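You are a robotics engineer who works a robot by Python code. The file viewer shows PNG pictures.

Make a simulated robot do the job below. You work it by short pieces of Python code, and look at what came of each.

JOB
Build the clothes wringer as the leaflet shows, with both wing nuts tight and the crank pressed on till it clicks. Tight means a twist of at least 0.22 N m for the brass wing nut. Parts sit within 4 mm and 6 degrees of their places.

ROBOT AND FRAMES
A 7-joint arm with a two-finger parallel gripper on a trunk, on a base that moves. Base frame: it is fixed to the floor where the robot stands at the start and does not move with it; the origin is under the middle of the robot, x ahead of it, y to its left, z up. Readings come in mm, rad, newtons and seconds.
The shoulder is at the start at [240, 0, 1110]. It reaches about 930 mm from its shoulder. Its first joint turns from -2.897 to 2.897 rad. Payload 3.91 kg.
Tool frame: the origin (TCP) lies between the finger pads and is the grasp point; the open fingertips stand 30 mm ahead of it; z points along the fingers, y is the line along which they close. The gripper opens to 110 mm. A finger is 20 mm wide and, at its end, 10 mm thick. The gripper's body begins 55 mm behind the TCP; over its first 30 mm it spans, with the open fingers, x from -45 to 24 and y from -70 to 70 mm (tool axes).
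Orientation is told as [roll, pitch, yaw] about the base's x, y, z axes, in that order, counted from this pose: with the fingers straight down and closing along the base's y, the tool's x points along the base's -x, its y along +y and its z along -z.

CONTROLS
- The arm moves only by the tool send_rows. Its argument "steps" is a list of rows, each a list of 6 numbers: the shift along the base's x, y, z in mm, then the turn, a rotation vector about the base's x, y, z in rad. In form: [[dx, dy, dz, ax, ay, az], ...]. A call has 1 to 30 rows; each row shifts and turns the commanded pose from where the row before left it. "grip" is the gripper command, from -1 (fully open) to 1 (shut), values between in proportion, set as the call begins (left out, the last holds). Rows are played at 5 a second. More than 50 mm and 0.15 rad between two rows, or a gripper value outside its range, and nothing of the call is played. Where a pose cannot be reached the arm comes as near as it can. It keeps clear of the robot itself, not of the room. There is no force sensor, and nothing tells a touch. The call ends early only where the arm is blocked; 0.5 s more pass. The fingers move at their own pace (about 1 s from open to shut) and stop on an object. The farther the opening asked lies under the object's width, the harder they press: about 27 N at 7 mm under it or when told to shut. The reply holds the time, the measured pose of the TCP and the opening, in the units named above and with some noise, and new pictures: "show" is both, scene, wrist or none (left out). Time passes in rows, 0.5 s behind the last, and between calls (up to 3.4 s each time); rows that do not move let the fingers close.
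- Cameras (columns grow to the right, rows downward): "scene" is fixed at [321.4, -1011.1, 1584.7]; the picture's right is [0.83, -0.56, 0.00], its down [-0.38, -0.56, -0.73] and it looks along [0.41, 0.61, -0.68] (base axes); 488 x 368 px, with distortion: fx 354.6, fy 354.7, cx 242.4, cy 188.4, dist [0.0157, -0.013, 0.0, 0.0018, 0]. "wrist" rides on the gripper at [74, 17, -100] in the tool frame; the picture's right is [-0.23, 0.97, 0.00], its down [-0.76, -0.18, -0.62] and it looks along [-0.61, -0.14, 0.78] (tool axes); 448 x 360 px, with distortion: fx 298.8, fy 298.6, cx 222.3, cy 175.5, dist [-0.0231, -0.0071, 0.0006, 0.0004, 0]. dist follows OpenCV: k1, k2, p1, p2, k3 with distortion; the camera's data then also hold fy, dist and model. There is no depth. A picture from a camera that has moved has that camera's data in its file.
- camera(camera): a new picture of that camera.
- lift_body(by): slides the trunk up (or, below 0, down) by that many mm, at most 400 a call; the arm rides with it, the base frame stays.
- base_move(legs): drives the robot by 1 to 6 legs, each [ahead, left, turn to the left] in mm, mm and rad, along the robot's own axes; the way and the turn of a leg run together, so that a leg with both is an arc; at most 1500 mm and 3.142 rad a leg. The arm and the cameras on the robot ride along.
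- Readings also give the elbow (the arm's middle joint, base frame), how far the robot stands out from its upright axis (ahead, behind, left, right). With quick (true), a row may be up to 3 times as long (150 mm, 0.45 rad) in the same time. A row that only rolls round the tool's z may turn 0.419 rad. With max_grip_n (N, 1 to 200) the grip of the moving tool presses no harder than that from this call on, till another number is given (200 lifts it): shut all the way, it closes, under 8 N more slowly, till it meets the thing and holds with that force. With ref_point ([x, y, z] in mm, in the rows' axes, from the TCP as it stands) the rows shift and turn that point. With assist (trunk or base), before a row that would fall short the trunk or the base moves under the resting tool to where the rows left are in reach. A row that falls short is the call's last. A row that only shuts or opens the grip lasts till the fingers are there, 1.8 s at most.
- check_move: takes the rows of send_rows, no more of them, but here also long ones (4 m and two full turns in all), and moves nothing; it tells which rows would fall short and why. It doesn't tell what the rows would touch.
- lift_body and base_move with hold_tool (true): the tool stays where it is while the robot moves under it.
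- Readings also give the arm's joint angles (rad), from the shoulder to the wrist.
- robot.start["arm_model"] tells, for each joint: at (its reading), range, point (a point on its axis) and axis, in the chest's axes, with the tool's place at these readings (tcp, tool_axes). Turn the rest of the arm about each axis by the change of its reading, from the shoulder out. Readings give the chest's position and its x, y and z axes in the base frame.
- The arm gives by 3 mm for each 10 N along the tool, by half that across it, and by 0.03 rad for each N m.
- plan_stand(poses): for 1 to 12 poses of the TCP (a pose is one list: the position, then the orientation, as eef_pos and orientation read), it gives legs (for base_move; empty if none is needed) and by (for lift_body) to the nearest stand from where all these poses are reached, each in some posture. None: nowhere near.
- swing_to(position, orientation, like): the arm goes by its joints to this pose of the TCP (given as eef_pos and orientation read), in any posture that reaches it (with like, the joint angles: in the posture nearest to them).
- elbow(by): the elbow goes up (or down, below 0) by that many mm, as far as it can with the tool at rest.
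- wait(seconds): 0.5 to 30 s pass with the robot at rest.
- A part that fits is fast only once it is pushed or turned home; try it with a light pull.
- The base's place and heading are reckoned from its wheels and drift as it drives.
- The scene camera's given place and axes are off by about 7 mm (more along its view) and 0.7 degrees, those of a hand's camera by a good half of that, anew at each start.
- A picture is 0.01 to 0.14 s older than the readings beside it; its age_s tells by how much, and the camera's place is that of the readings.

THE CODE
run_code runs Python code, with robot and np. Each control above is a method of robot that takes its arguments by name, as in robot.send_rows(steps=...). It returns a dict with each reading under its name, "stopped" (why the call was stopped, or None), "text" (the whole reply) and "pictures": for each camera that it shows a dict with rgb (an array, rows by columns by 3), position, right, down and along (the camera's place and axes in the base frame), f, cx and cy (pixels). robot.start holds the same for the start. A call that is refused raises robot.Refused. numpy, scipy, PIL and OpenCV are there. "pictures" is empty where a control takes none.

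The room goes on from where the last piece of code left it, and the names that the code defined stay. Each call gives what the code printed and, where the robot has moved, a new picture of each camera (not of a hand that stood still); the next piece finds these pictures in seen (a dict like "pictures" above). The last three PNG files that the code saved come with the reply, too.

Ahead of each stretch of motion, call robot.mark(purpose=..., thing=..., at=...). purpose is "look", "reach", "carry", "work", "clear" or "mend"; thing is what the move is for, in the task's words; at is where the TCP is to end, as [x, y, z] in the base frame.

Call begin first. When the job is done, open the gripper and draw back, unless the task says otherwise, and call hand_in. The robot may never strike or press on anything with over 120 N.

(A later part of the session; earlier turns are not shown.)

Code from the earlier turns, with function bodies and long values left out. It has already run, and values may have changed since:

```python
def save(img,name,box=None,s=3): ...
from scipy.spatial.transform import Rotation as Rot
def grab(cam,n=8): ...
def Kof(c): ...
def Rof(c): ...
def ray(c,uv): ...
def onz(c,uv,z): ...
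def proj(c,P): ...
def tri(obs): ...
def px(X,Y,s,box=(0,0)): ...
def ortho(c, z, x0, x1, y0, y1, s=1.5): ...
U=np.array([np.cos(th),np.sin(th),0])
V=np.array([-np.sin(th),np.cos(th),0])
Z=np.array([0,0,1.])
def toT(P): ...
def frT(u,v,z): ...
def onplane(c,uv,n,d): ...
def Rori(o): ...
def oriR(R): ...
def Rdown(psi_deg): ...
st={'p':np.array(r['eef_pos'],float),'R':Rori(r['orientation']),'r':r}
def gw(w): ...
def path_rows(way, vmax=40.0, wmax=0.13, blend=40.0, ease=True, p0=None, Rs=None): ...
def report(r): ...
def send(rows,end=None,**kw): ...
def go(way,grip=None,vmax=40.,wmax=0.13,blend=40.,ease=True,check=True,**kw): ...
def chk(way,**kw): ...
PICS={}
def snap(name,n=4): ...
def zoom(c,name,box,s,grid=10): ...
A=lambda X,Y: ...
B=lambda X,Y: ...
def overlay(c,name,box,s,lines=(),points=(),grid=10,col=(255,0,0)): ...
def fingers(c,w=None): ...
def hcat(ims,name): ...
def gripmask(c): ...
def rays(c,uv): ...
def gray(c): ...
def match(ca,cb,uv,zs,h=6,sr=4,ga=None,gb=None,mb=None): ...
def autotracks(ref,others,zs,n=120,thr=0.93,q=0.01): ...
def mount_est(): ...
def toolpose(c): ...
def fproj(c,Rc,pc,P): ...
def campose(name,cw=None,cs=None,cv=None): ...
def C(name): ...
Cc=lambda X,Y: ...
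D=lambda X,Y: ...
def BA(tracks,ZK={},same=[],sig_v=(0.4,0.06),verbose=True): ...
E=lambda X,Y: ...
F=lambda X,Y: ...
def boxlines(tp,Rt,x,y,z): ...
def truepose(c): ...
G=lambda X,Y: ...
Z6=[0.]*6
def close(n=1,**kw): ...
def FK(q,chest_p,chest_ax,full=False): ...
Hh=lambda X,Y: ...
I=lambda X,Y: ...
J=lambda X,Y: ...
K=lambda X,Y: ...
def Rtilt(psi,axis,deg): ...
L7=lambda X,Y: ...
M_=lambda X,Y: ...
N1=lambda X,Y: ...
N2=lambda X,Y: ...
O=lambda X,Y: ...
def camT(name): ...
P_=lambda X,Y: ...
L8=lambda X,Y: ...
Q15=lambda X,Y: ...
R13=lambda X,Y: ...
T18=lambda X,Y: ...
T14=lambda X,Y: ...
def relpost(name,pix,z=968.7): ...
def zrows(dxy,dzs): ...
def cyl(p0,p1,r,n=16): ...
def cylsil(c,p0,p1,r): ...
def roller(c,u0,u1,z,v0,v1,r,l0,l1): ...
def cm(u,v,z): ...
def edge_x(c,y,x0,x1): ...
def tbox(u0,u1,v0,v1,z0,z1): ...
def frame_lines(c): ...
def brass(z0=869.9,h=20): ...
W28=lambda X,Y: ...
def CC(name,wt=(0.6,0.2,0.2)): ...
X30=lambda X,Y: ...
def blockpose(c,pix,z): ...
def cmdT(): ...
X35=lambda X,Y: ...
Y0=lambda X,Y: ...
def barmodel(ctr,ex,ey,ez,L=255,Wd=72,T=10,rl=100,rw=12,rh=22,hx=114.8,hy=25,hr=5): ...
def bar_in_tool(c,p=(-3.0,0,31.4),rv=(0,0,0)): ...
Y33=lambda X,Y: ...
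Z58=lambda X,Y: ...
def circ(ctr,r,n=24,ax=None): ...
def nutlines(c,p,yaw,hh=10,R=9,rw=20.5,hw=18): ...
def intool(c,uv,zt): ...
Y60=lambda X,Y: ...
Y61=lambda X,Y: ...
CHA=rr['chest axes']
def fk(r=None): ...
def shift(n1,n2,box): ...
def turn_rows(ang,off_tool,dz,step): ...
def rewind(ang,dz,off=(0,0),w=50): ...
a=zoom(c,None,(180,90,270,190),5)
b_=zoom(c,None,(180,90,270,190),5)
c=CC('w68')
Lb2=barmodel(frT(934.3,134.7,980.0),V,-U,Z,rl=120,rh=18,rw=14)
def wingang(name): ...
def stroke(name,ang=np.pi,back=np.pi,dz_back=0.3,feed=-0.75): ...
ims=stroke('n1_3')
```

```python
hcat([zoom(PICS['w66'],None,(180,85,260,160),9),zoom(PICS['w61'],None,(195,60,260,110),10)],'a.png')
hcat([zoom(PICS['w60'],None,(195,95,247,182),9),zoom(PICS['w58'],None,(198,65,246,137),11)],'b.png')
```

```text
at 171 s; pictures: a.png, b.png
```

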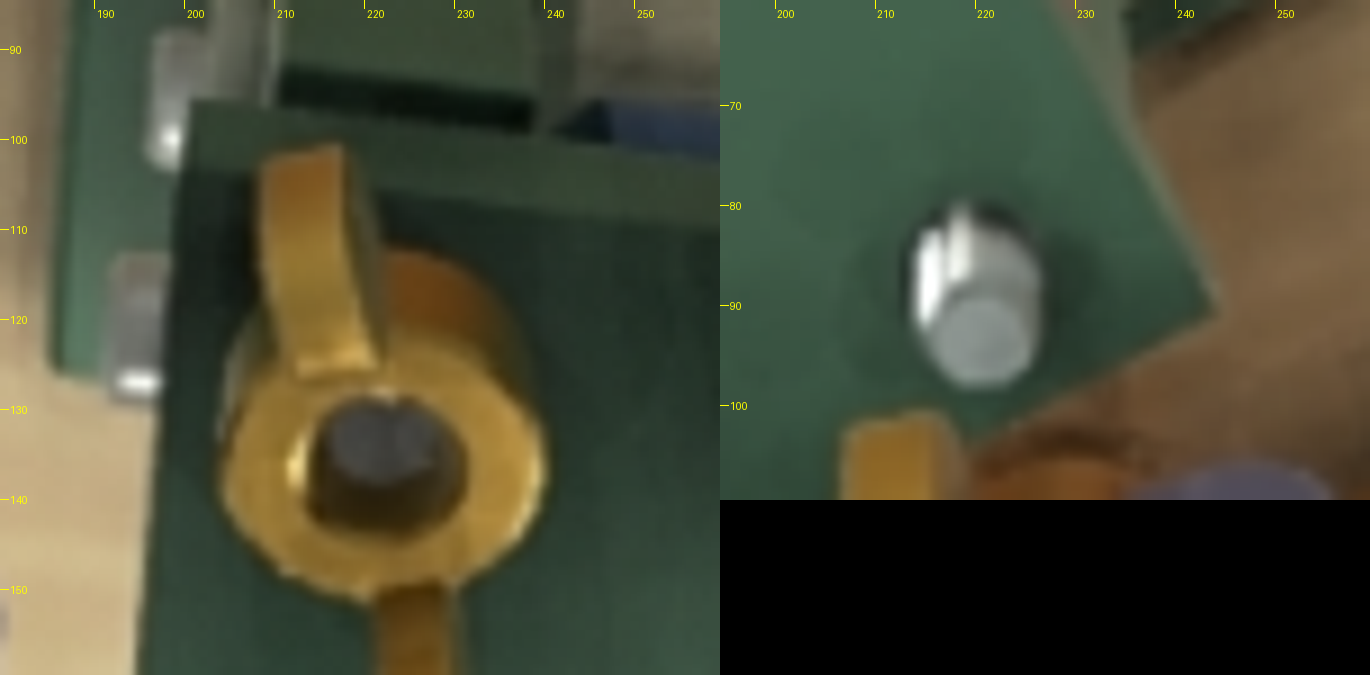

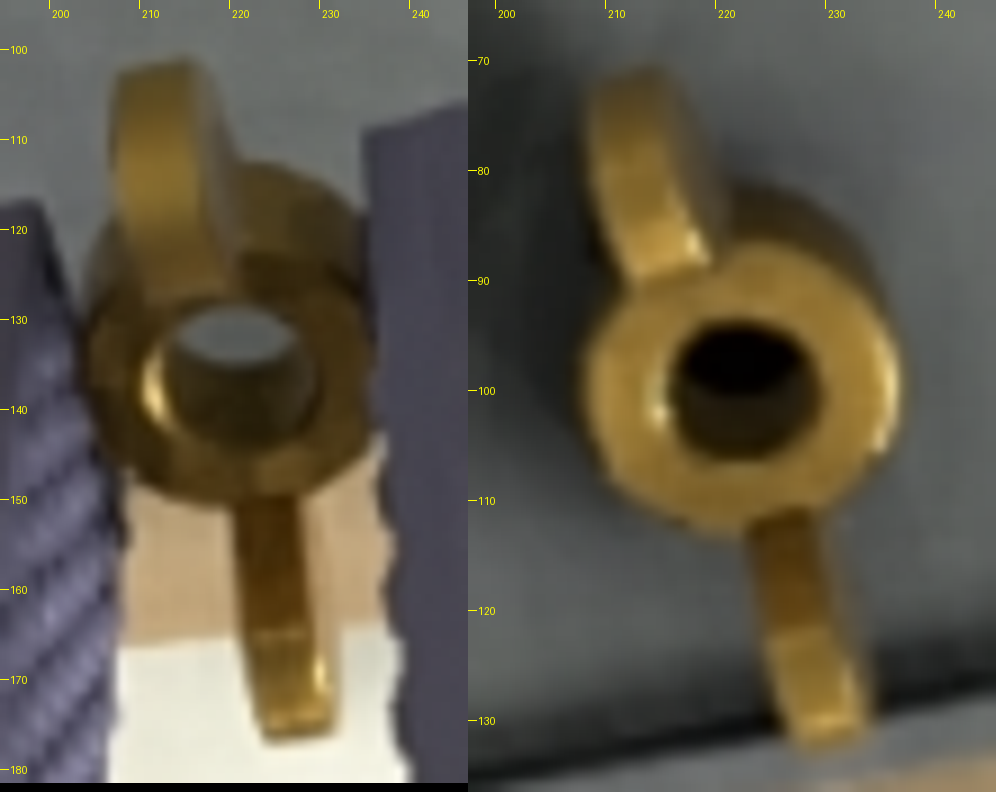

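```python
c66,c61,c60=CC('w66'),CC('w61'),CC('w60'); A66=lambda X,Y:px(X,Y,9,(180,85)); A61=lambda X,Y:px(X-720,Y,10,(195,60)); A60=lambda X,Y:px(X,Y,9,(195,95))
Pc,e1=tri([(c66,A66(184,166)),(c61,A61(1221,314))]); Ps,e2=tri([(c66,A66(380,437)),(c61,A61(982,342))]); print(toT(Pc),e1,toT(Ps),e2,'protrusion',Ps[2]-Pc[2])
# hub top on stud axis
def onaxis(c,uv,P):
    zs=np.linspace(P[2]-20,P[2]+20,801); q=proj(c,np.c_[np.full(801,P[0]),np.full(801,P[1]),zs]); return zs[np.argmin(np.linalg.norm(q-uv,axis=1))]
print('hub top z at w66',onaxis(c66,A66(383,463),Ps))
# hub height from bore far edges in w60
top=intool(c60,A60(238,447),22); 
for h in (9,10,11): print(h,top,intool(c60,A60(238,365),22+h),'near outline',intool(c60,A60(255,245),22),intool(c60,A60(255,160),22+h))
```

```text
[970.6 261.6 979.1] [array([-0.9, -0.3]), array([-0.7,  0.2])] [960.3 248.9 989.3] [array([-0.5, -0.2]), array([-0.4,  0.2])] protrusion 10.196304703505234
hub top z at w66 992.3020636888676
9 [-3.8 -0.7 22. ] [-3.8 -0.8 31. ] near outline [ 8.5  3.1 22. ] [ 9.   3.2 31. ]
10 [-3.8 -0.7 22. ] [-4.4 -0.9 32. ] near outline [ 8.5  3.1 22. ] [ 8.5  3.1 32. ]
11 [-3.8 -0.7 22. ] [-5.  -1.1 33. ] near outline [ 8.5  3.1 22. ] [ 8.   2.9 33. ]
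at 171 s; pictures: none, as the robot has not moved
```

```python
def wingx(name):
    im=PICS[name]['rgb'].astype(float)[103:116,196:240]; m=np.clip(im[...,0]-im[...,2]-8,0,14)*(im[...,0]>im[...,1]-2)
    return round(float((m.sum(0)*np.arange(196,240)).sum()/m.sum()),1)
print([wingx(n) for n in ['w60','w63','w64','w65','w67','w68','n1_3a','n1_3b']])
ims=stroke('n1_4',ang=3.49,back=3.49,dz_back=-0.2,feed=-0.7); hcat(ims+[zoom(PICS['n1_4b'],None,(205,122,237,152),10,5)],'a.png'); print(wingx('n1_4a'),wingx('n1_4b'))
```

```text
[214.7, 214.3, 212.7, 212.1, 214.8, 213.1, 215.6, 213.7]
t 172.4 TCP(T) [ 959.8  249.1 1013.3] err(T) [-1.4  1.1  2. ] roterr [0.43, 0.16, -0.14] w 49.6 stop None q [-1.051, 1.735, 1.527, 0.986, 1.464, 1.7, 2.834] elbow [ 605.   194.9 1170.7]
t 174.7 TCP(T) [ 960.3  249.2 1013.7] err(T) [-0.9  1.1  2.4] roterr [-0.07, 0.17, 0.1] w 49.6 stop None q [-1.049, 1.766, 1.597, 0.981, 1.391, 1.66, -0.649] elbow [ 602.3  195.2 1180.3]
t 175.6 TCP(T) [ 960.5  249.1 1014.3] err(T) [-0.7  1.   3. ] roterr [-0.11, 0.13, 0.1] w 16.0 stop None q [-1.049, 1.765, 1.597, 0.981, 1.391, 1.66, -0.649] elbow [ 602.3  195.2 1180.3]
t 178.1 TCP(T) [ 960.3  250.3 1012.2] err(T) [-0.9  2.2  1.6] roterr [-0.13, 0.01, -0.37] w 16.0 stop None q [-1.052, 1.717, 1.51, 0.99, 1.478, 1.702, 2.838] elbow [ 605.4  200.2 1169.2]
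FK [ 959.6  248.  1009.9] minus cmd [-1.6 -0.  -0.7] rot [-0.17, 0.03, -0.46]
219.2 226.3
at 178 s; pictures: scene, wrist, a.png
```

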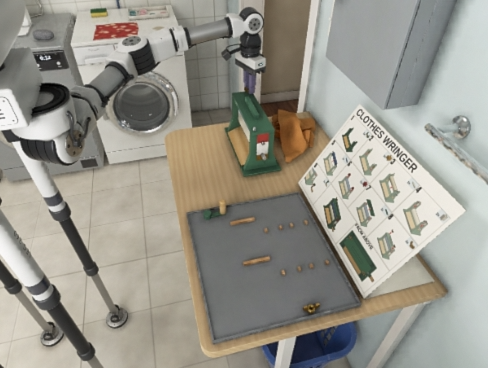

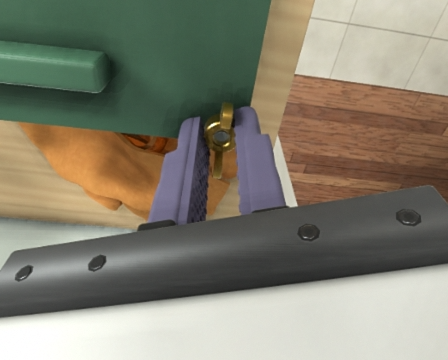

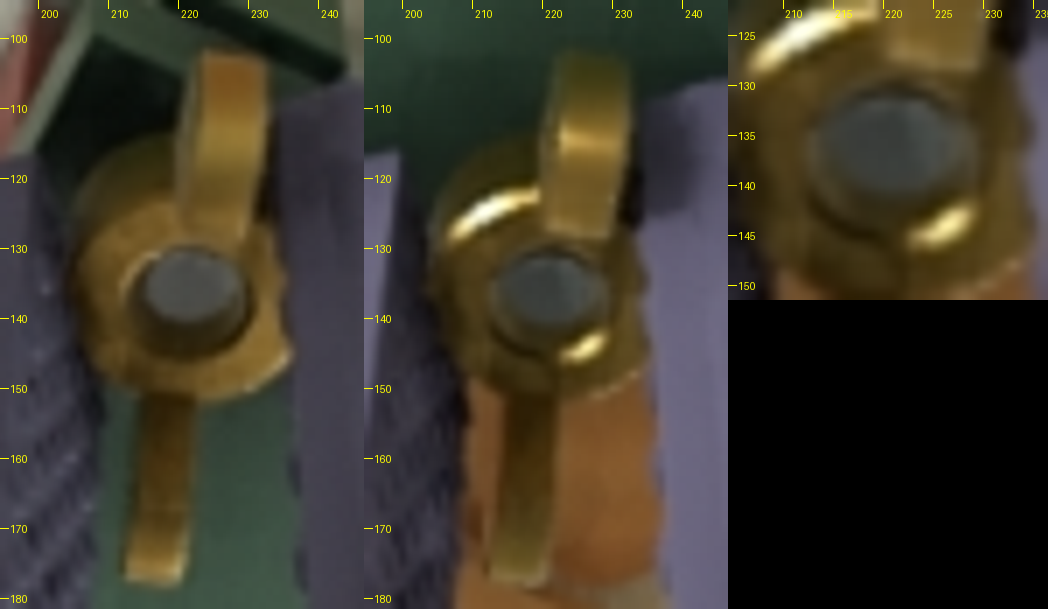

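```python
def fk(r=None):
    r=st['r'] if r is None else r
    p,R=FK(r['joint angles'],np.array([248.7,-184.2,r['chest position'][2]]),CHA); e=toT(p-st['p']); print('FK',toT(p),'minus cmd',e,'rot',np.round(toT(np.degrees(Rot.from_matrix(R@st['R'].T).as_rotvec())),2).tolist(),'trunk',r['trunk travel left (down, up)']); return p,R
def wingx(name):
    # centre of the near wing from its two side edges
    im=PICS[name]['rgb'].astype(float)[106:117,196:236].mean(0); g=im[:,0]-im[:,2]
    k=np.ones(9)/9; s=np.convolve(g,k,'same'); i=np.argmax(s[4:-4])+4; j=np.arange(max(i-7,0),min(i+8,len(g))); w=np.clip(g[j]-0.4*s[i],0,None)
    return round(float(196+(w*j).sum()/w.sum()),1)
print([wingx(n) for n in ['w60','w63','w64','w65','w67','w68','n1_3a','n1_3b','n1_4a','n1_4b']])
def steps(name,n,ang,feed):
    x0=wingx(name+'_0'); ims=[zoom(PICS[name+'_0'],None,(195,95,247,182),5)]
    for i in range(1,n+1):
        send(turn_rows(ang,(0,0),feed,0.3)); snap(f'{name}_{i}',2); x=wingx(f'{name}_{i}'); print('wing',x0,x)
        ims.append(zoom(PICS[f'{name}_{i}'],None,(195,95,247,182),5))
        if abs(x-x0)>2.5: print('slip?'); break
    hcat(ims,'a.png')
rewind(np.pi,1.2); close(1); snap('n1_5_0',2)
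steps('n1_5',3,np.pi/3,-0.25); fk(); zoom(PICS['n1_5_3'] if 'n1_5_3' in PICS else PICS['n1_5_0'],'b.png',(205,122,237,152),12,5)
```

```text
[212.1, 212.1, 212.0, 210.9, 212.7, 212.6, 213.1, 213.0, 227.5, 226.8]
t 178.8 TCP(T) [ 959.8  249.8 1013.3] err(T) [-1.4  1.7  1.5] roterr [-0.03, -0.07, 0.15] w 50.0 stop None q [-1.052, 1.719, 1.511, 0.984, 1.478, 1.702, 2.833] elbow [ 605.4  200.2 1169.2]
t 180.8 TCP(T) [ 960.   249.4 1013.6] err(T) [-1.2  1.4  1.8] roterr [-0.17, 0.12, 0.18] w 50.0 stop None q [-1.049, 1.77, 1.607, 0.979, 1.382, 1.655, -0.298] elbow [ 606.1  196.7 1184.8]
t 182.0 TCP(T) [ 961.   248.8 1012.7] err(T) [-0.2  0.7  0.9] roterr [-0.27, 0.08, 0.07] w 15.8 stop None q [-1.049, 1.77, 1.606, 0.981, 1.382, 1.655, -0.298] elbow [ 606.1  196.7 1184.8]
t 183.2 TCP(T) [ 961.   248.6 1012.5] err(T) [-0.2  0.5  1. ] roterr [-0.06, 0.2, -0.28] w 15.8 stop None q [-1.051, 1.751, 1.571, 0.986, 1.419, 1.672, 0.745] elbow [ 604.1  199.6 1179.6]
wing 227.6 227.3
t 184.4 TCP(T) [ 960.8  248.5 1012.2] err(T) [-0.4  0.4  0.9] roterr [0.09, 0.16, -0.04] w 15.8 stop None q [-1.052, 1.737, 1.545, 0.99, 1.449, 1.686, 1.787] elbow [ 602.7  193.6 1173.3]
wing 227.6 227.3
t 185.7 TCP(T) [ 959.4  248.7 1011.9] err(T) [-1.8  0.6  0.9] roterr [0.15, -0.07, -0.08] w 15.8 stop None q [-1.054, 1.724, 1.522, 0.993, 1.471, 1.695, 2.829] elbow [ 602.5  201.9 1167.2]
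wing 227.6 226.9
FK [ 959.2  249.  1013. ] minus cmd [-2.   0.9  1.9] rot [0.16, 0.01, 0.05] trunk [-625.0, 57.0]
at 186 s; pictures: scene, wrist, a.png, b.png
```

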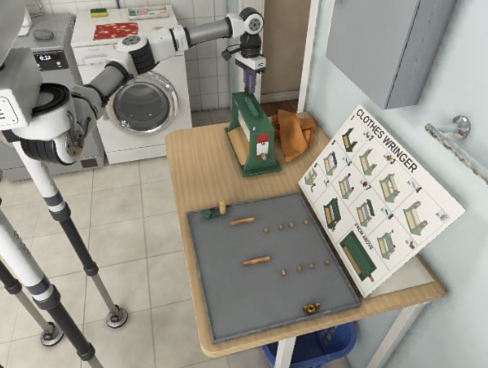

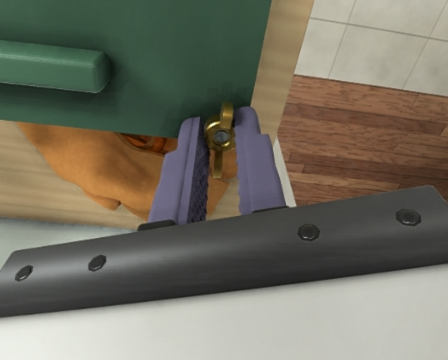

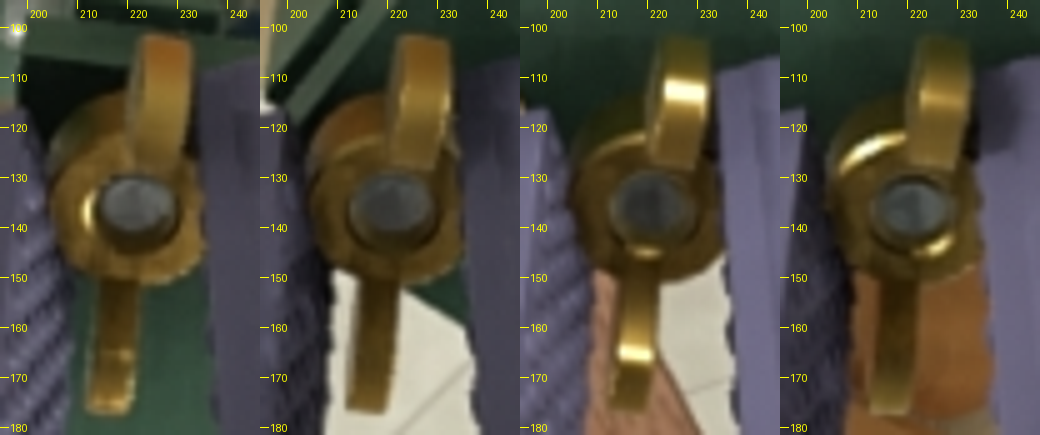

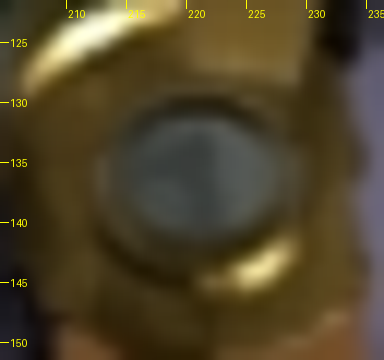

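```python
rewind(np.pi,0.6); close(1); snap('n1_6_0',2)
steps('n1_6',4,np.pi/4,-0.17); fk(); zoom(PICS[[k for k in PICS if k.startswith('n1_6')][-1]],'b.png',(205,122,237,152),12,5)
```

```text
t 186.7 TCP(T) [ 959.4  248.6 1012. ] err(T) [-1.8  0.5  0.4] roterr [0.15, -0.07, -0.08] w 49.7 stop None q [-1.054, 1.724, 1.522, 0.993, 1.471, 1.695, 2.831] elbow [ 602.5  201.9 1167.2]
t 188.8 TCP(T) [ 959.2  251.7 1012.7] err(T) [-2.1  3.6  1.1] roterr [-0.19, 0.17, 0.3] w 49.7 stop None q [-1.051, 1.761, 1.59, 0.979, 1.4, 1.663, -0.3] elbow [ 606.1  196.5 1180.8]
t 190.0 TCP(T) [ 960.2  249.3 1012.3] err(T) [-1.   1.2  0.7] roterr [-0.24, 0.15, 0.18] w 16.1 stop None q [-1.051, 1.761, 1.588, 0.979, 1.398, 1.665, -0.3] elbow [ 603.9  195.8 1178.2]
t 191.1 TCP(T) [ 960.1  249.1 1012.2] err(T) [-1.1  1.1  0.7] roterr [-0.08, -0.03, -0.04] w 16.1 stop None q [-1.052, 1.749, 1.564, 0.986, 1.422, 1.674, 0.482] elbow [ 604.6  198.2 1177.8]
wing 227.6 227.5
t 192.0 TCP(T) [ 960.1  249.1 1012. ] err(T) [-1.2  1.   0.7] roterr [-0.31, 0.01, 0.22] w 16.1 stop None q [-1.051, 1.737, 1.543, 0.981, 1.442, 1.686, 1.264] elbow [ 604.6  197.8 1173.1]
wing 227.6 227.3
t 193.1 TCP(T) [ 959.9  249.  1011.8] err(T) [-1.3  1.   0.7] roterr [-0.05, 0.02, -0.28] w 16.1 stop None q [-1.052, 1.728, 1.525, 0.986, 1.463, 1.695, 2.054] elbow [ 603.8  198.4 1170.8]
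wing 227.6 227.1
t 194.0 TCP(T) [ 959.2  248.8 1012.1] err(T) [-2.   0.7  1.1] roterr [0.31, -0.01, -0.14] w 16.1 stop None q [-1.052, 1.719, 1.513, 0.991, 1.478, 1.7, 2.834] elbow [ 605.5  198.1 1165.9]
wing 227.6 226.6
FK [ 959.7  248.3 1012. ] minus cmd [-1.5  0.2  1.1] rot [0.03, 0.01, -0.27] trunk [-625.0, 57.0]
at 194 s; pictures: scene, wrist, a.png, b.png
```

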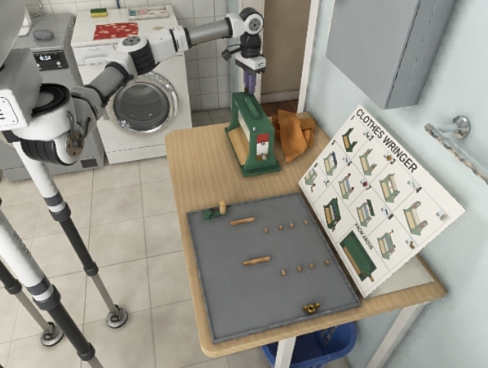

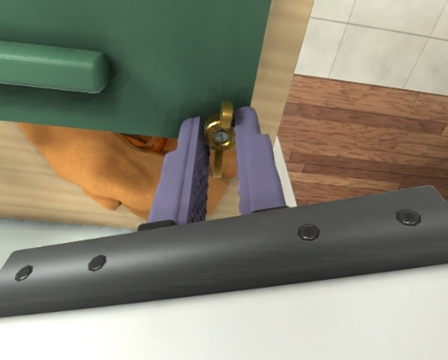

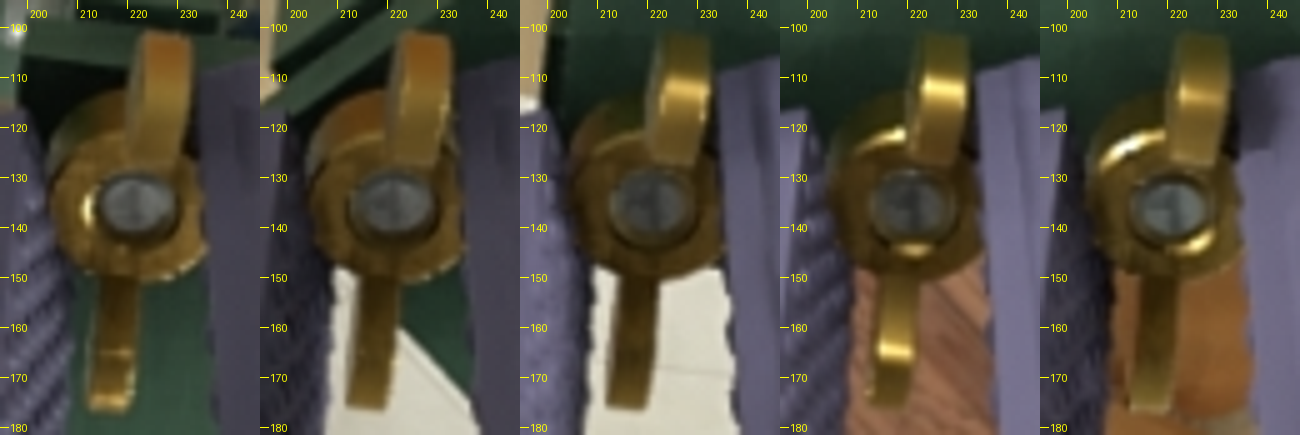

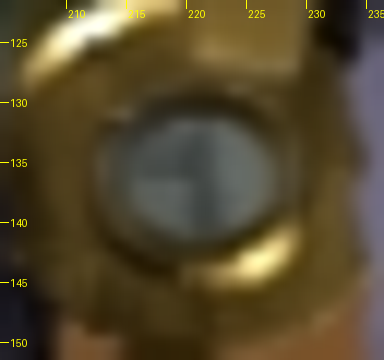

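```python
rewind(np.pi,0.6); close(1); snap('n1_7_0',2)
steps('n1_7',4,np.pi/4,-0.12); fk(); zoom(PICS[[k for k in PICS if k.startswith('n1_7')][-1]],'b.png',(205,122,237,152),12,5)
```

```text
t 195.0 TCP(T) [ 958.8  249.3 1013.1] err(T) [-2.4  1.2  1.5] roterr [0.31, -0.01, -0.14] w 49.9 stop None q [-1.054, 1.721, 1.513, 0.991, 1.478, 1.7, 2.834] elbow [ 603.2  197.4 1168.4]
t 197.1 TCP(T) [ 959.2  250.4 1013.3] err(T) [-2.   2.3  1.7] roterr [-0.27, -0.1, -0.05] w 49.9 stop None q [-1.054, 1.772, 1.607, 0.986, 1.381, 1.651, -0.298] elbow [ 603.5  196.4 1180.3]
t 198.1 TCP(T) [ 959.3  249.9 1013.5] err(T) [-1.9  1.8  1.9] roterr [-0.32, -0.12, -0.05] w 15.6 stop None q [-1.052, 1.772, 1.606, 0.986, 1.379, 1.651, -0.3] elbow [ 599.9  199.4 1182.9]
t 199.1 TCP(T) [ 959.4  250.  1012.5] err(T) [-1.8  2.   1.1] roterr [-0.28, 0.07, 0.02] w 15.6 stop None q [-1.052, 1.756, 1.58, 0.984, 1.407, 1.667, 0.483] elbow [ 605.6  196.8 1177.8]
wing 227.4 227.3
t 200.1 TCP(T) [ 959.4  250.  1012.4] err(T) [-1.8  2.   1.1] roterr [-0.11, 0.14, 0.04] w 15.6 stop None q [-1.049, 1.744, 1.557, 0.981, 1.431, 1.681, 1.267] elbow [ 604.5  195.2 1174.6]
wing 227.4 227.3
t 201.1 TCP(T) [ 959.4  250.  1012.2] err(T) [-1.8  1.9  1. ] roterr [0.12, 0.26, -0.1] w 15.6 stop None q [-1.049, 1.733, 1.539, 0.981, 1.452, 1.693, 2.053] elbow [ 607.7  195.5 1167.7]
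wing 227.4 227.3
t 202.1 TCP(T) [ 959.4  250.  1012. ] err(T) [-1.8  1.9  0.9] roterr [0.15, 0.42, -0.25] w 15.6 stop None q [-1.047, 1.724, 1.524, 0.981, 1.47, 1.702, 2.838] elbow [ 604.9  198.6 1171. ]
wing 227.4 226.7
FK [ 959.5  249.  1011.8] minus cmd [-1.7  1.   0.7] rot [0.06, 0.44, -0.18] trunk [-625.0, 57.0]
at 202 s; pictures: scene, wrist, a.png, b.png
```

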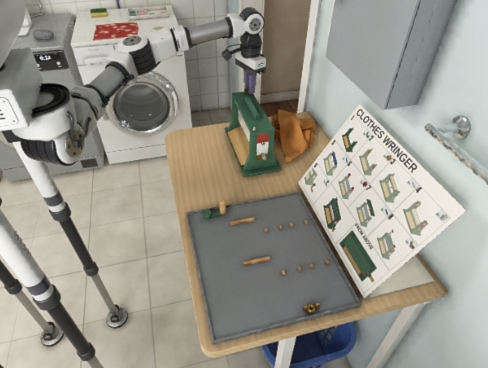

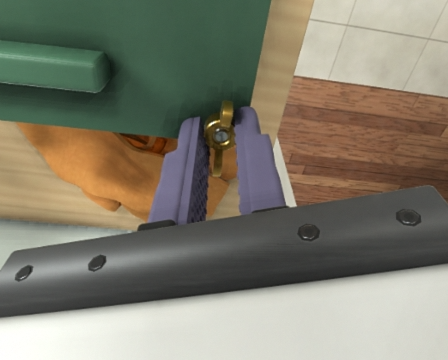

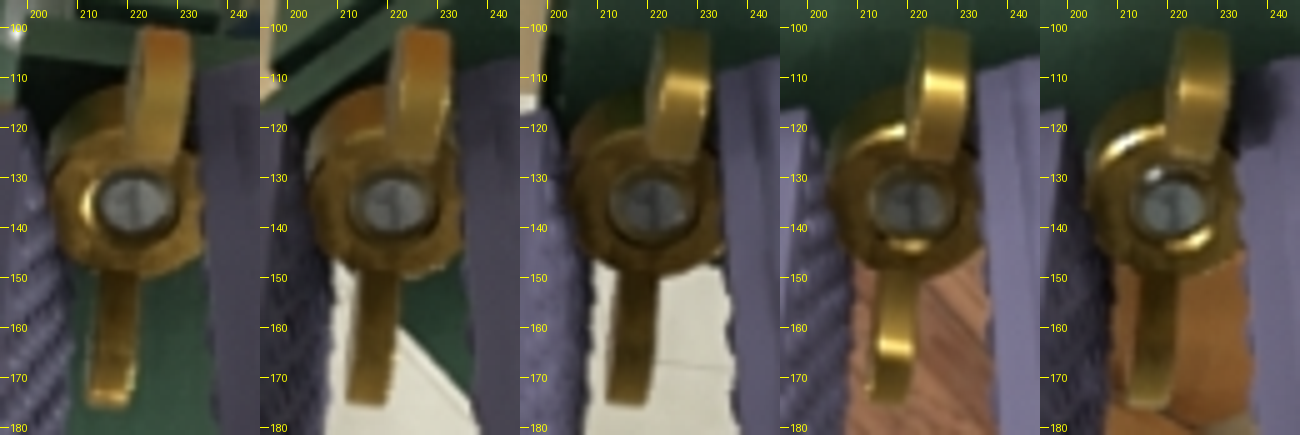

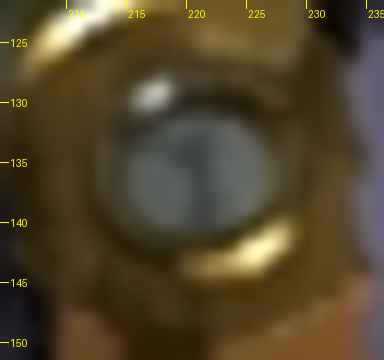

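```python
rewind(np.pi,-0.2); close(1); snap('n1_8_0',2)
steps('n1_8',4,np.pi/4,-0.1); fk(); zoom(PICS[[k for k in PICS if k.startswith('n1_8')][-1]],'b.png',(205,122,237,152),12,5)
```

```text
t 203.1 TCP(T) [ 960.3  250.7 1012.7] err(T) [-0.9  2.6  1.8] roterr [0.01, -0.18, -0.2] w 49.8 stop None q [-1.054, 1.724, 1.52, 0.988, 1.47, 1.695, 2.84] elbow [ 607.   198.2 1166.7]
t 205.2 TCP(T) [ 959.2  250.1 1011.8] err(T) [-2.   2.   0.9] roterr [-0.4, -0.09, 0.07] w 49.8 stop None q [-1.051, 1.768, 1.597, 0.979, 1.386, 1.658, -0.298] elbow [ 606.2  195.5 1178.2]
t 206.1 TCP(T) [ 960.2  249.6 1012.6] err(T) [-1.   1.5  1.7] roterr [-0.4, -0.09, 0.07] w 15.8 stop None q [-1.051, 1.768, 1.597, 0.979, 1.386, 1.658, -0.298] elbow [ 606.2  195.5 1178.2]
t 207.2 TCP(T) [ 959.1  249.6 1011.2] err(T) [-2.1  1.6  0.4] roterr [-0.08, -0.03, 0.08] w 16.7 stop None q [-1.054, 1.754, 1.571, 0.988, 1.414, 1.67, 0.48] elbow [ 602.4  195.6 1175.4]
wing 227.8 218.3
slip?
FK [ 959.4  248.8 1012.6] minus cmd [-1.8  0.8  1.8] rot [-0.17, -0.07, 0.02] trunk [-625.0, 57.0]
at 207 s; pictures: scene, wrist, a.png, b.png
```

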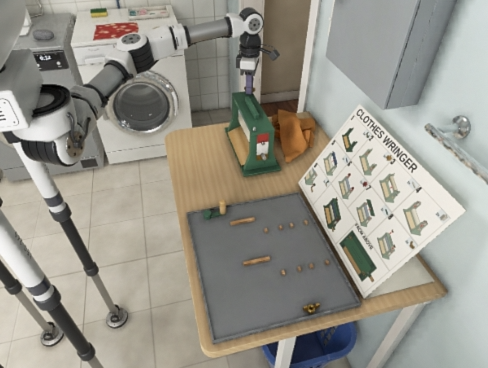

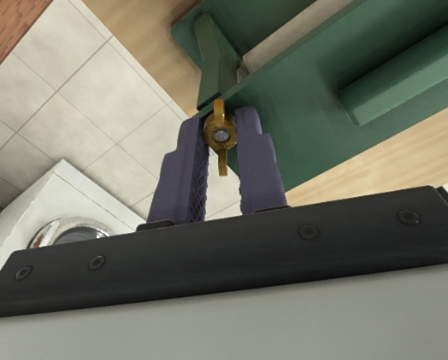

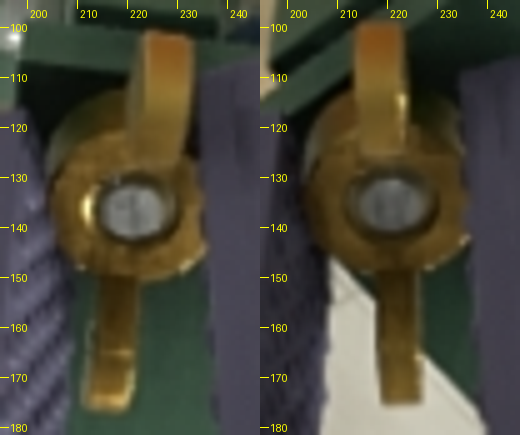

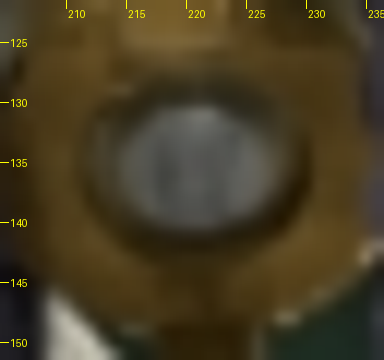

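```python
def wingpts(name):
    im=PICS[name]['rgb'].astype(float); out=[]
    for y0,y1,x0,x1 in ((104,110,196,238),(166,172,204,242)):
        g=(im[y0:y1,x0:x1,0]-im[y0:y1,x0:x1,2]).mean(0); s=np.convolve(g,np.ones(9)/9,'same'); i=np.argmax(s[3:-3])+3; j=np.arange(max(i-7,0),min(i+8,len(g))); w=np.clip(g[j]-0.4*s[i],0,None)
        out.append((x0+(w*j).sum()/w.sum(),(y0+y1-1)/2))
    return out
def nutang(name):
    c=CC(name); a,b_=wingpts(name); pa=intool(c,a,17); pb_=intool(c,b_,13); d=pa-pb_; phi=np.degrees(np.arctan2(d[1],d[0]))
    R=c['Rt']; psi=np.degrees(np.arctan2(-(R[:,0]@V),-(R[:,0]@U))); lag=np.degrees(Rot.from_matrix(R@c['cmd_R'].T).as_rotvec()[2])
    print(name,'phi',round(phi,1),'tool psi',round(psi,2),'nut',round(psi-phi,1),'lag',round(lag,2),'w',c['w'])
for n in ['n1_7_0','n1_7_1','n1_8_0','n1_8_1']: nutang(n)
send(turn_rows(np.radians(30),(0,0),0,0.2)); snap('n1_9',3); nutang('n1_9')
zoom(PICS['n1_9'],'a.png',(185,90,257,187),8)
```

```text
n1_7_0 phi 21.6 tool psi -159.67 nut -181.3 lag -0.01 w 15.6
n1_7_1 phi 21.9 tool psi 155.37 nut 133.5 lag 0.03 w 15.6
n1_8_0 phi 21.9 tool psi -159.66 nut -181.6 lag 0.0 w 15.8
n1_8_1 phi 9.0 tool psi 155.42 nut 146.4 lag 0.08 w 16.7
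t 208.2 TCP(T) [ 959.3  249.9 1011.2] err(T) [-2.   1.8  0.4] roterr [-0.08, 0.01, 0.06] w 15.9 stop None q [-1.054, 1.747, 1.555, 0.988, 1.431, 1.679, 1.002] elbow [ 602.8  199.  1173.1]
n1_9 phi -13.5 tool psi 125.37 nut 138.9 lag 0.04 w 15.9
at 208 s; pictures: scene, wrist, a.png
```

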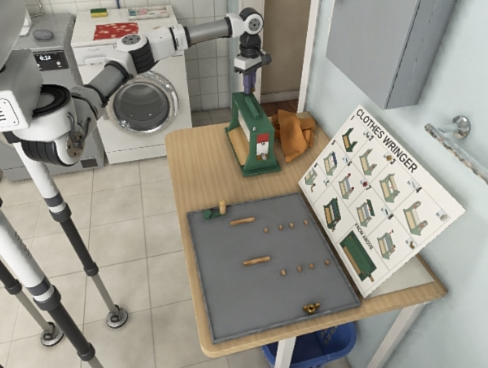

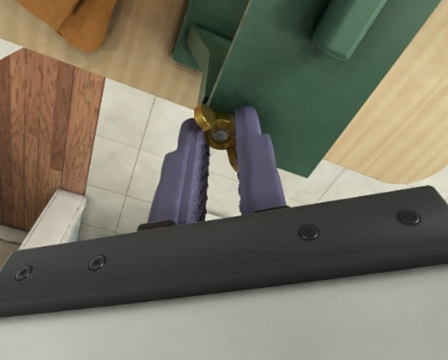

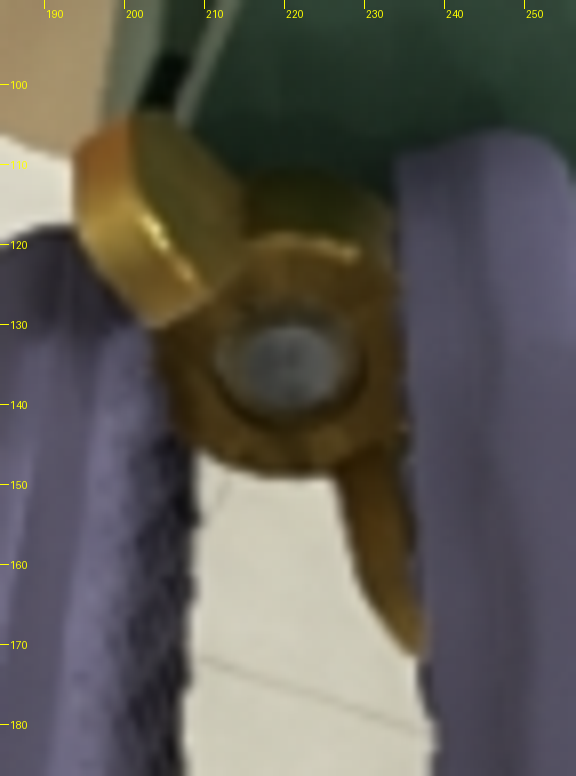

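```python
def small(name,deg):
    send(turn_rows(np.radians(deg),(0,0),0,0.1)); c=snap(name,3); tp,Rt=toolpose(c)
    lag=[np.degrees(Rot.from_matrix(R@c['cmd_R'].T).as_rotvec()[2]) for R in (Rt,c['Rt'])]; print('  lag',np.round(lag,2).tolist(),'q7',st['r']['joint angles'][6],'w',c['w'])
    return zoom(c,None,(180,90,257,187),6)
ims=[zoom(PICS['n1_9'],None,(180,90,257,187),6),small('n1_10',12)]; hcat(ims,'a.png')
```

```text
t 209.3 TCP(T) [ 959.4  249.6 1011.2] err(T) [-1.8  1.6  0.4] roterr [-0.08, -0.1, 0.43] w 16.5 stop None q [-1.054, 1.744, 1.55, 0.988, 1.436, 1.681, 1.206] elbow [ 606.1  197.3 1171. ]
  lag [0.35, 0.43] q7 1.206 w 16.5
at 209 s; pictures: scene, wrist, a.png
```

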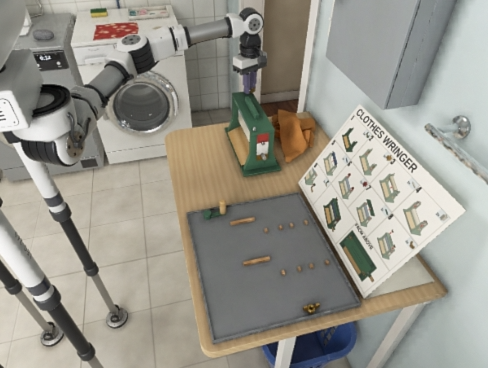

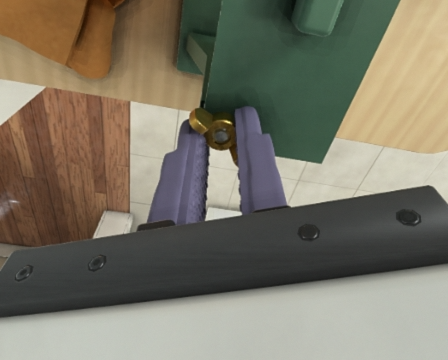

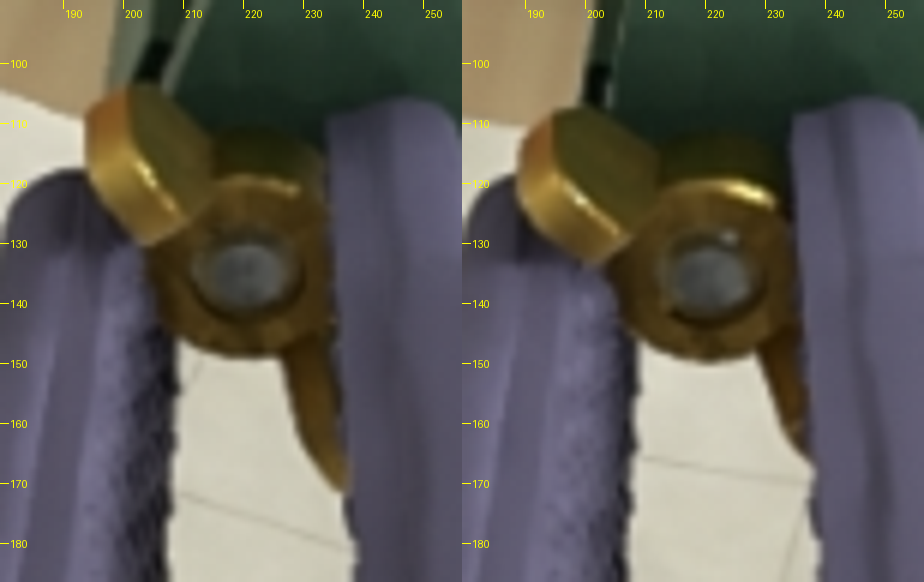

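```python
ims=[zoom(PICS['n1_10'],None,(180,90,257,187),6),small('n1_11',6)]; hcat(ims,'a.png')
```

```text
t 210.0 TCP(T) [ 959.6  249.6 1011.2] err(T) [-1.6  1.5  0.4] roterr [0.02, 0.13, 0.87] w 16.4 stop None q [-1.051, 1.744, 1.55, 0.984, 1.438, 1.684, 1.304] elbow [ 609.   195.6 1171.4]
  lag [0.79, 0.87] q7 1.304 w 16.4
at 210 s; pictures: scene, wrist, a.png
```

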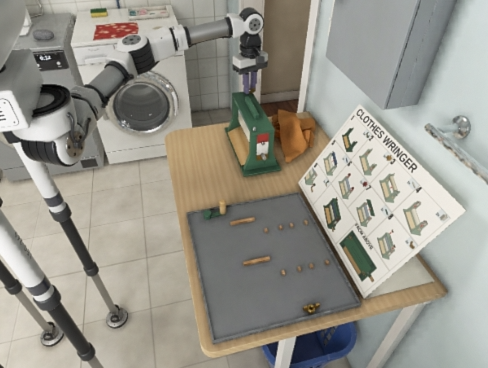

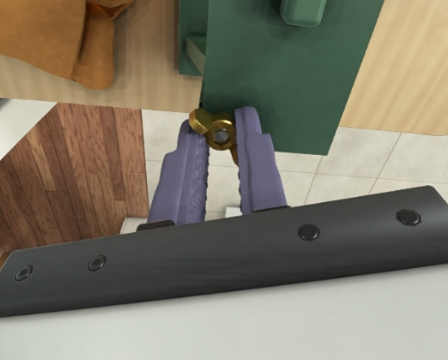

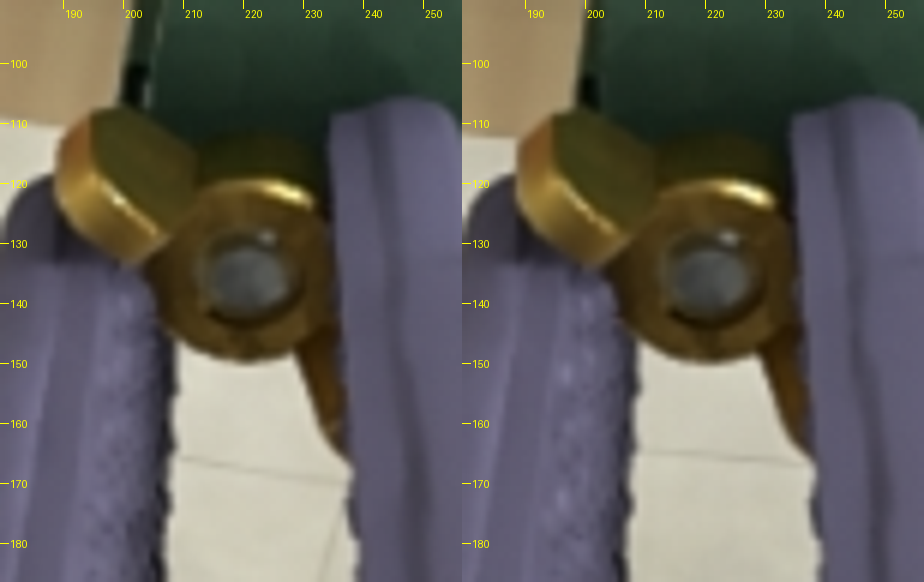

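```python
robot.mark(purpose="clear",thing="wing nut",at=[float(x) for x in frT(959,249,1060)])
send([Z6],grip=gw(50)); c=snap('n1_12',4); tp,Rt=toolpose(c)
print(np.round([np.degrees(Rot.from_matrix(R@c['cmd_R'].T).as_rotvec()[2]) for R in (Rt,c['Rt'])],2).tolist())
def relrot(n1,n2,boxes):
    # rotation about vertical between two pictures from far background patches
    c1=CC(n1); out=[]
    for bx in boxes:
        s=shift(n1,n2,bx); uv=np.array([(bx[0]+bx[2])/2,(bx[1]+bx[3])/2]); d1=ray(c1,uv); d2=ray(c1,uv+np.array(s[:2]))
        out.append((round(float(np.degrees(np.arctan2(d2[1],d2[0])-np.arctan2(d1[1],d1[0]))),2),s))
    return out
print(relrot('n1_11','n1_12',[(20,150,70,215),(60,185,100,225),(350,130,430,175),(320,150,400,190),(20,30,110,100)]))
hcat([zoom(PICS['n1_11'],None,(180,90,257,187),6),zoom(c,None,(180,90,257,187),6)],'a.png')
```

```text
t 210.8 TCP(T) [ 959.7  249.6 1011.2] err(T) [-1.5  1.5  0.4] roterr [0.04, 0.07, -0.16] w 50.3 stop None q [-1.051, 1.744, 1.55, 0.984, 1.44, 1.684, 1.321] elbow [ 609.   195.6 1171.4]
[-0.13, -0.16]
[(0.79, [3.74, 1.45, 0.94]), (0.89, [4.06, 1.2, 0.98]), (1.08, [4.03, -2.84, 0.95]), (1.57, (3, -8, 0.4610288739204407)), (0.64, [0.57, 2.63, 0.99])]
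at 211 s; pictures: scene, wrist, a.png
```

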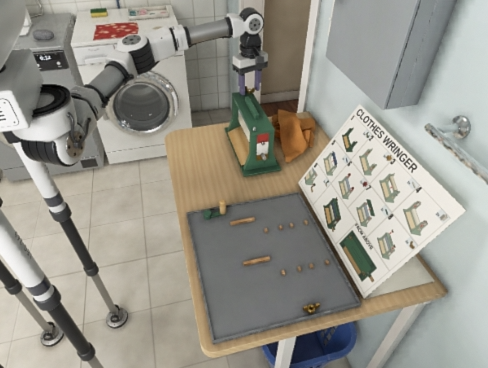

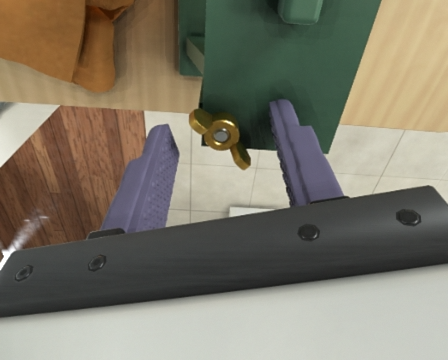

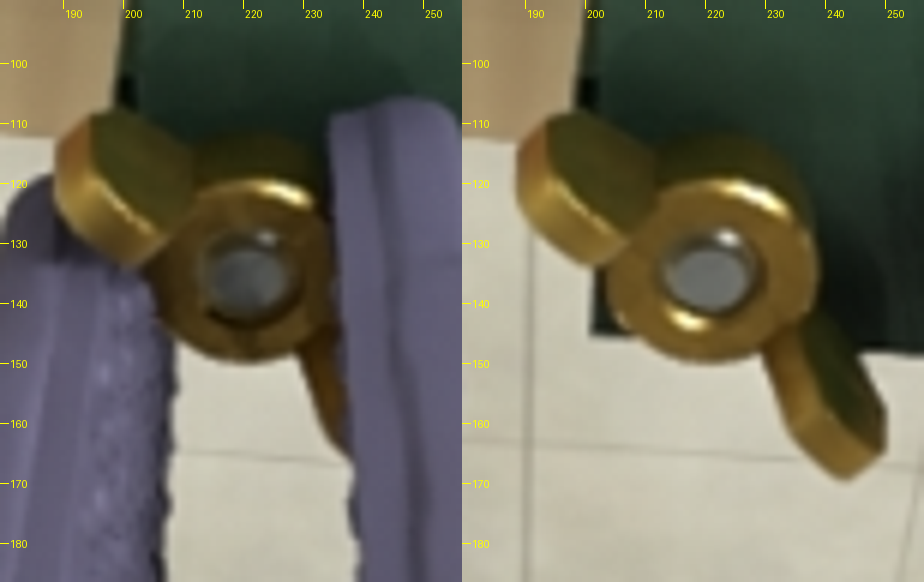

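```python
c=CC('w47'); print(toT(onz(c,(188.7,138.6),837.5)))
robot.mark(purpose="reach",thing="second wing nut",at=[float(x) for x in frT(892.5,-499.5,862)])
t=cmdT()
way=[((t[0],t[1],1075),None),(cm(915,-20,1070),Rdown(135)),(cm(893,-490,965),Rdown(176)),(cm(892.5,-499.3,905),Rdown(179))]
chk(way,vmax=44)
go(way,blend=32,vmax=44,wmax=0.148)
c=snap('w70'); truepose(c); zoom(c,'a.png',(180,50,280,150),10)
S=grab('scene',6);S.pop('all');PICS['s70']=S; zoom(S,'b.png',(218,75,290,180),10)
```

```text
[ 893.4 -499.8  837.5]
21 every row is in reach
t 215.7 TCP(T) [ 893.5 -497.8  905.4] err(T) [0.1 2.1 2. ] roterr [0.06, -0.12, -0.1] w 50.3 stop None q [0.12, 1.728, 1.822, 1.157, 1.325, 1.41, -1.225] elbow [ 741.8 -170.4 1161.5]
true TCP [ 892.5 -498.3  904.8] minus cmd [-0.9  1.6  1.4] rot [0.09, -0.07, -0.18]
at 216 s; pictures: scene, wrist, a.png, b.png
```

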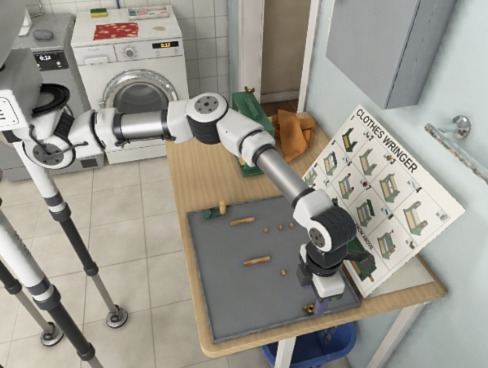

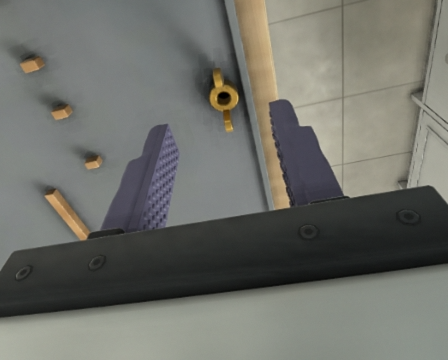

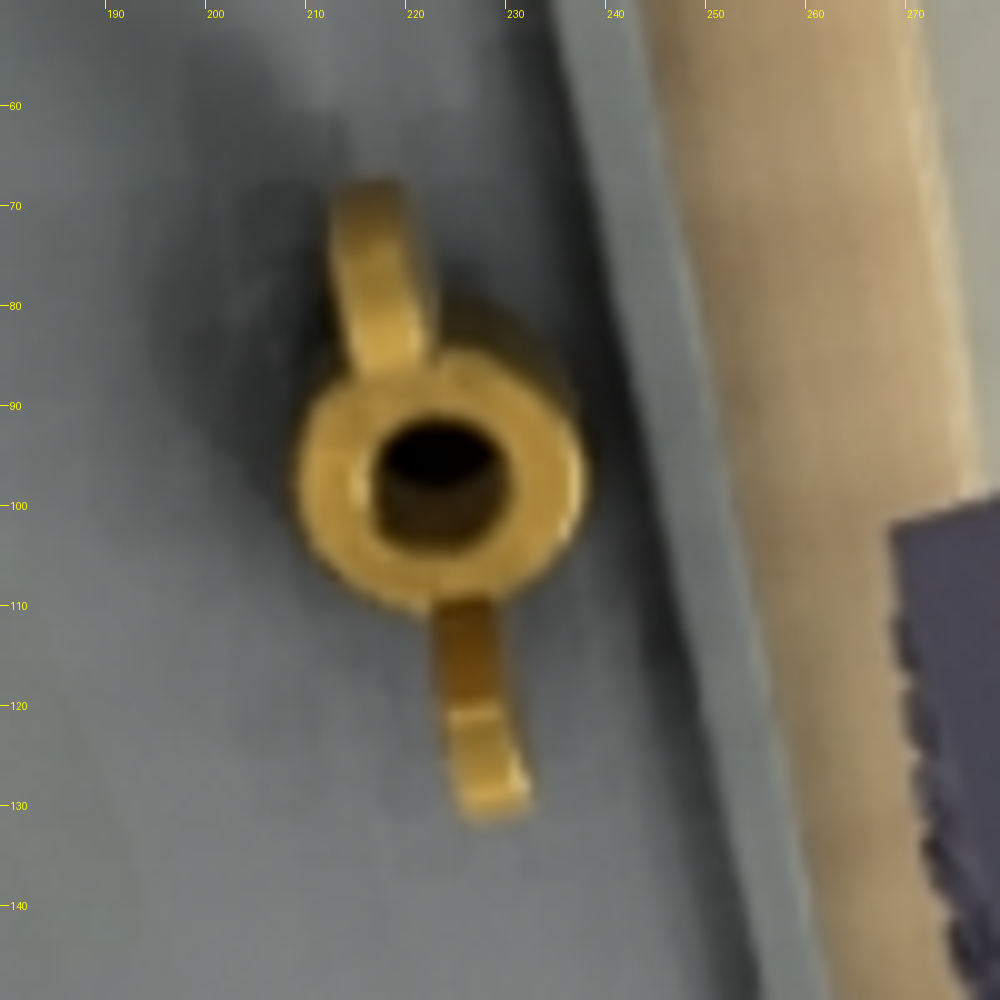

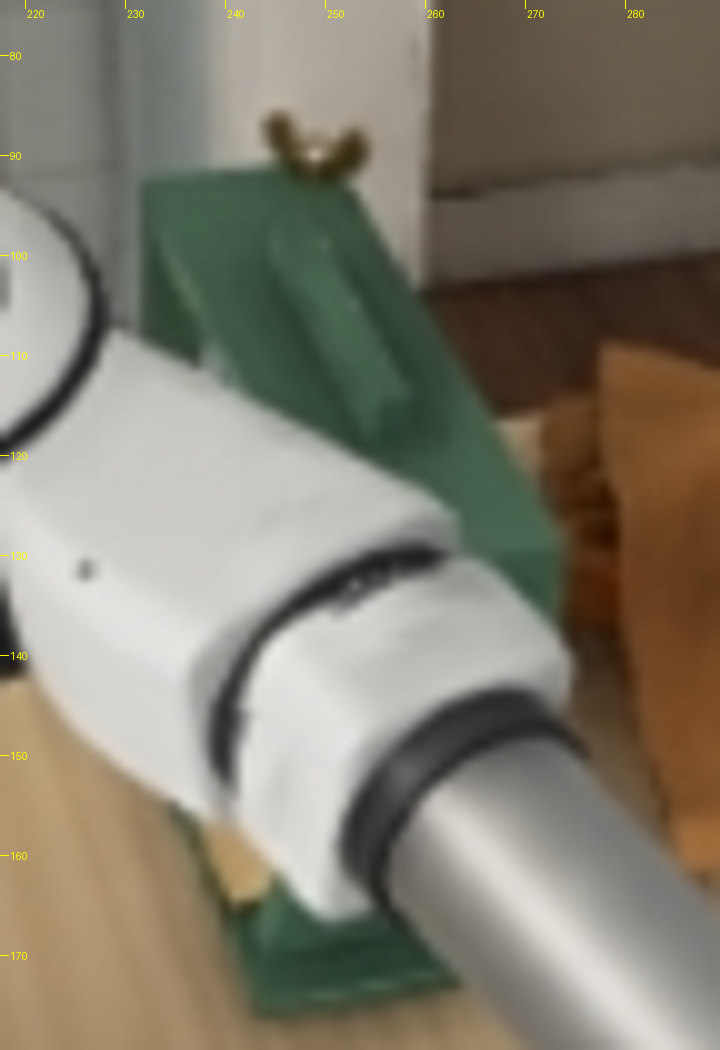

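```python
c=CC('w70'); A70=lambda X,Y:px(X,Y,10,(180,50)); t=toT(c['tcp']); print(t)
hub=toT(onz(c,A70(441,485),837.5)); print('hub',hub, toT(tri([(c,A70(441,485)),(CC('w47'),(188.7,138.6)),(C('S0'),Y0(255,530))])[0]))
wa,wb=toT(onz(c,A70(378,260),845)),toT(onz(c,A70(490,780),845)); print(wa,wb,np.degrees(np.arctan2(*(wb-wa)[1::-1])))
for z in (831,834): print('rim',[toT(onz(c,A70(*q),z))[:2] for q in [(553,50),(655,480),(765,980),(635,30),(730,480)]])
c47=CC('w47'); Prc,e=tri([(c47,W28(897,212)),(C('S0'),px(893,620,5,(180,180)))]); print(toT(Prc),e)
print('rim w47',[[toT(onz(c47,W28(*q),z))[:2] for q in [(897,212),(530,545),(265,765)]] for z in (830,833)])
```

```text
[ 892.7 -498.8  905. ]
hub [ 893.1 -500.4  837.5] [ 893.1 -499.7  837.6]
[ 910.4 -501.   845. ] [ 876.4 -499.4  845. ] 177.38928849674443
rim [array([ 915.2, -512.6]), array([ 887.4, -513.1]), array([ 847.9, -513.2]), array([ 915.1, -517.5]), array([ 886.2, -517.7])]
rim [array([ 916. , -512.7]), array([ 888.7, -513.2]), array([ 849.9, -513.3]), array([ 916. , -517.5]), array([ 887.6, -517.8])]
[1006.4 -513.2  828. ] [array([ 0.4, -0.1]), array([-0.1, -0. ])]
rim w47 [[array([1006. , -512.3]), array([ 939.8, -514.5]), array([ 881.7, -513.6])], [array([1005.9, -511.1]), array([ 940.7, -513.3]), array([ 883.4, -512.4])]]
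at 216 s; pictures: none, as the robot has not moved
```

```python
d=hub[:2]-t[:2]; tc=cmdT()
go([((tc[0]+d[0],tc[1]+d[1],880),Rdown(177.4)),((tc[0]+d[0],tc[1]+d[1],859.5),None)],vmax=12,blend=6,grip=gw(28))
fk(); close(1)
c=snap('w71',2); truepose(c); a=zoom(c,None,(170,70,280,180),6)
robot.mark(purpose="carry",thing="second wing nut",at=[float(x) for x in frT(909.2,19.9,1020)])
send(zrows((0,0),[6,10,10]))
c=snap('w72',3); truepose(c); hcat([a,zoom(c,None,(170,70,280,180),6)],'a.png')
```

```text
t 217.1 TCP(T) [ 891.9 -499.9  861.2] err(T) [-2.   1.6  1.7] roterr [-0.17, 0.01, -0.21] w 28.5 stop None q [0.134, 1.667, 1.854, 1.14, 1.361, 1.354, -1.196] elbow [ 749.4 -177.4 1135. ]
FK [ 892.4 -500.6  861.1] minus cmd [-1.4  0.8  1.6] rot [-0.13, -0.05, -0.25] trunk [-625.0, 57.0]
t 217.8 TCP(T) [ 892.4 -501.6  862. ] err(T) [-1.5 -0.1  2.5] roterr [-0.4, -0.04, -0.27] w 16.6 stop None q [0.133, 1.667, 1.852, 1.141, 1.361, 1.351, -1.197] elbow [ 749.4 -177.4 1135. ]
true TCP [ 892.1 -501.9  862.5] minus cmd [-1.7 -0.5  3. ] rot [-0.36, 0.0, -0.29]
t 218.9 TCP(T) [ 893.  -499.5  886.2] err(T) [-0.8  2.   0.7] roterr [-0.23, 0.01, -0.16] w 16.6 stop None q [0.127, 1.7, 1.833, 1.147, 1.34, 1.386, -1.194] elbow [ 746.1 -172.8 1148. ]
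true TCP [ 893.1 -500.   887.3] minus cmd [-0.8  1.4  1.8] rot [-0.19, -0.07, -0.3]
at 219 s; pictures: scene, wrist, a.png
```

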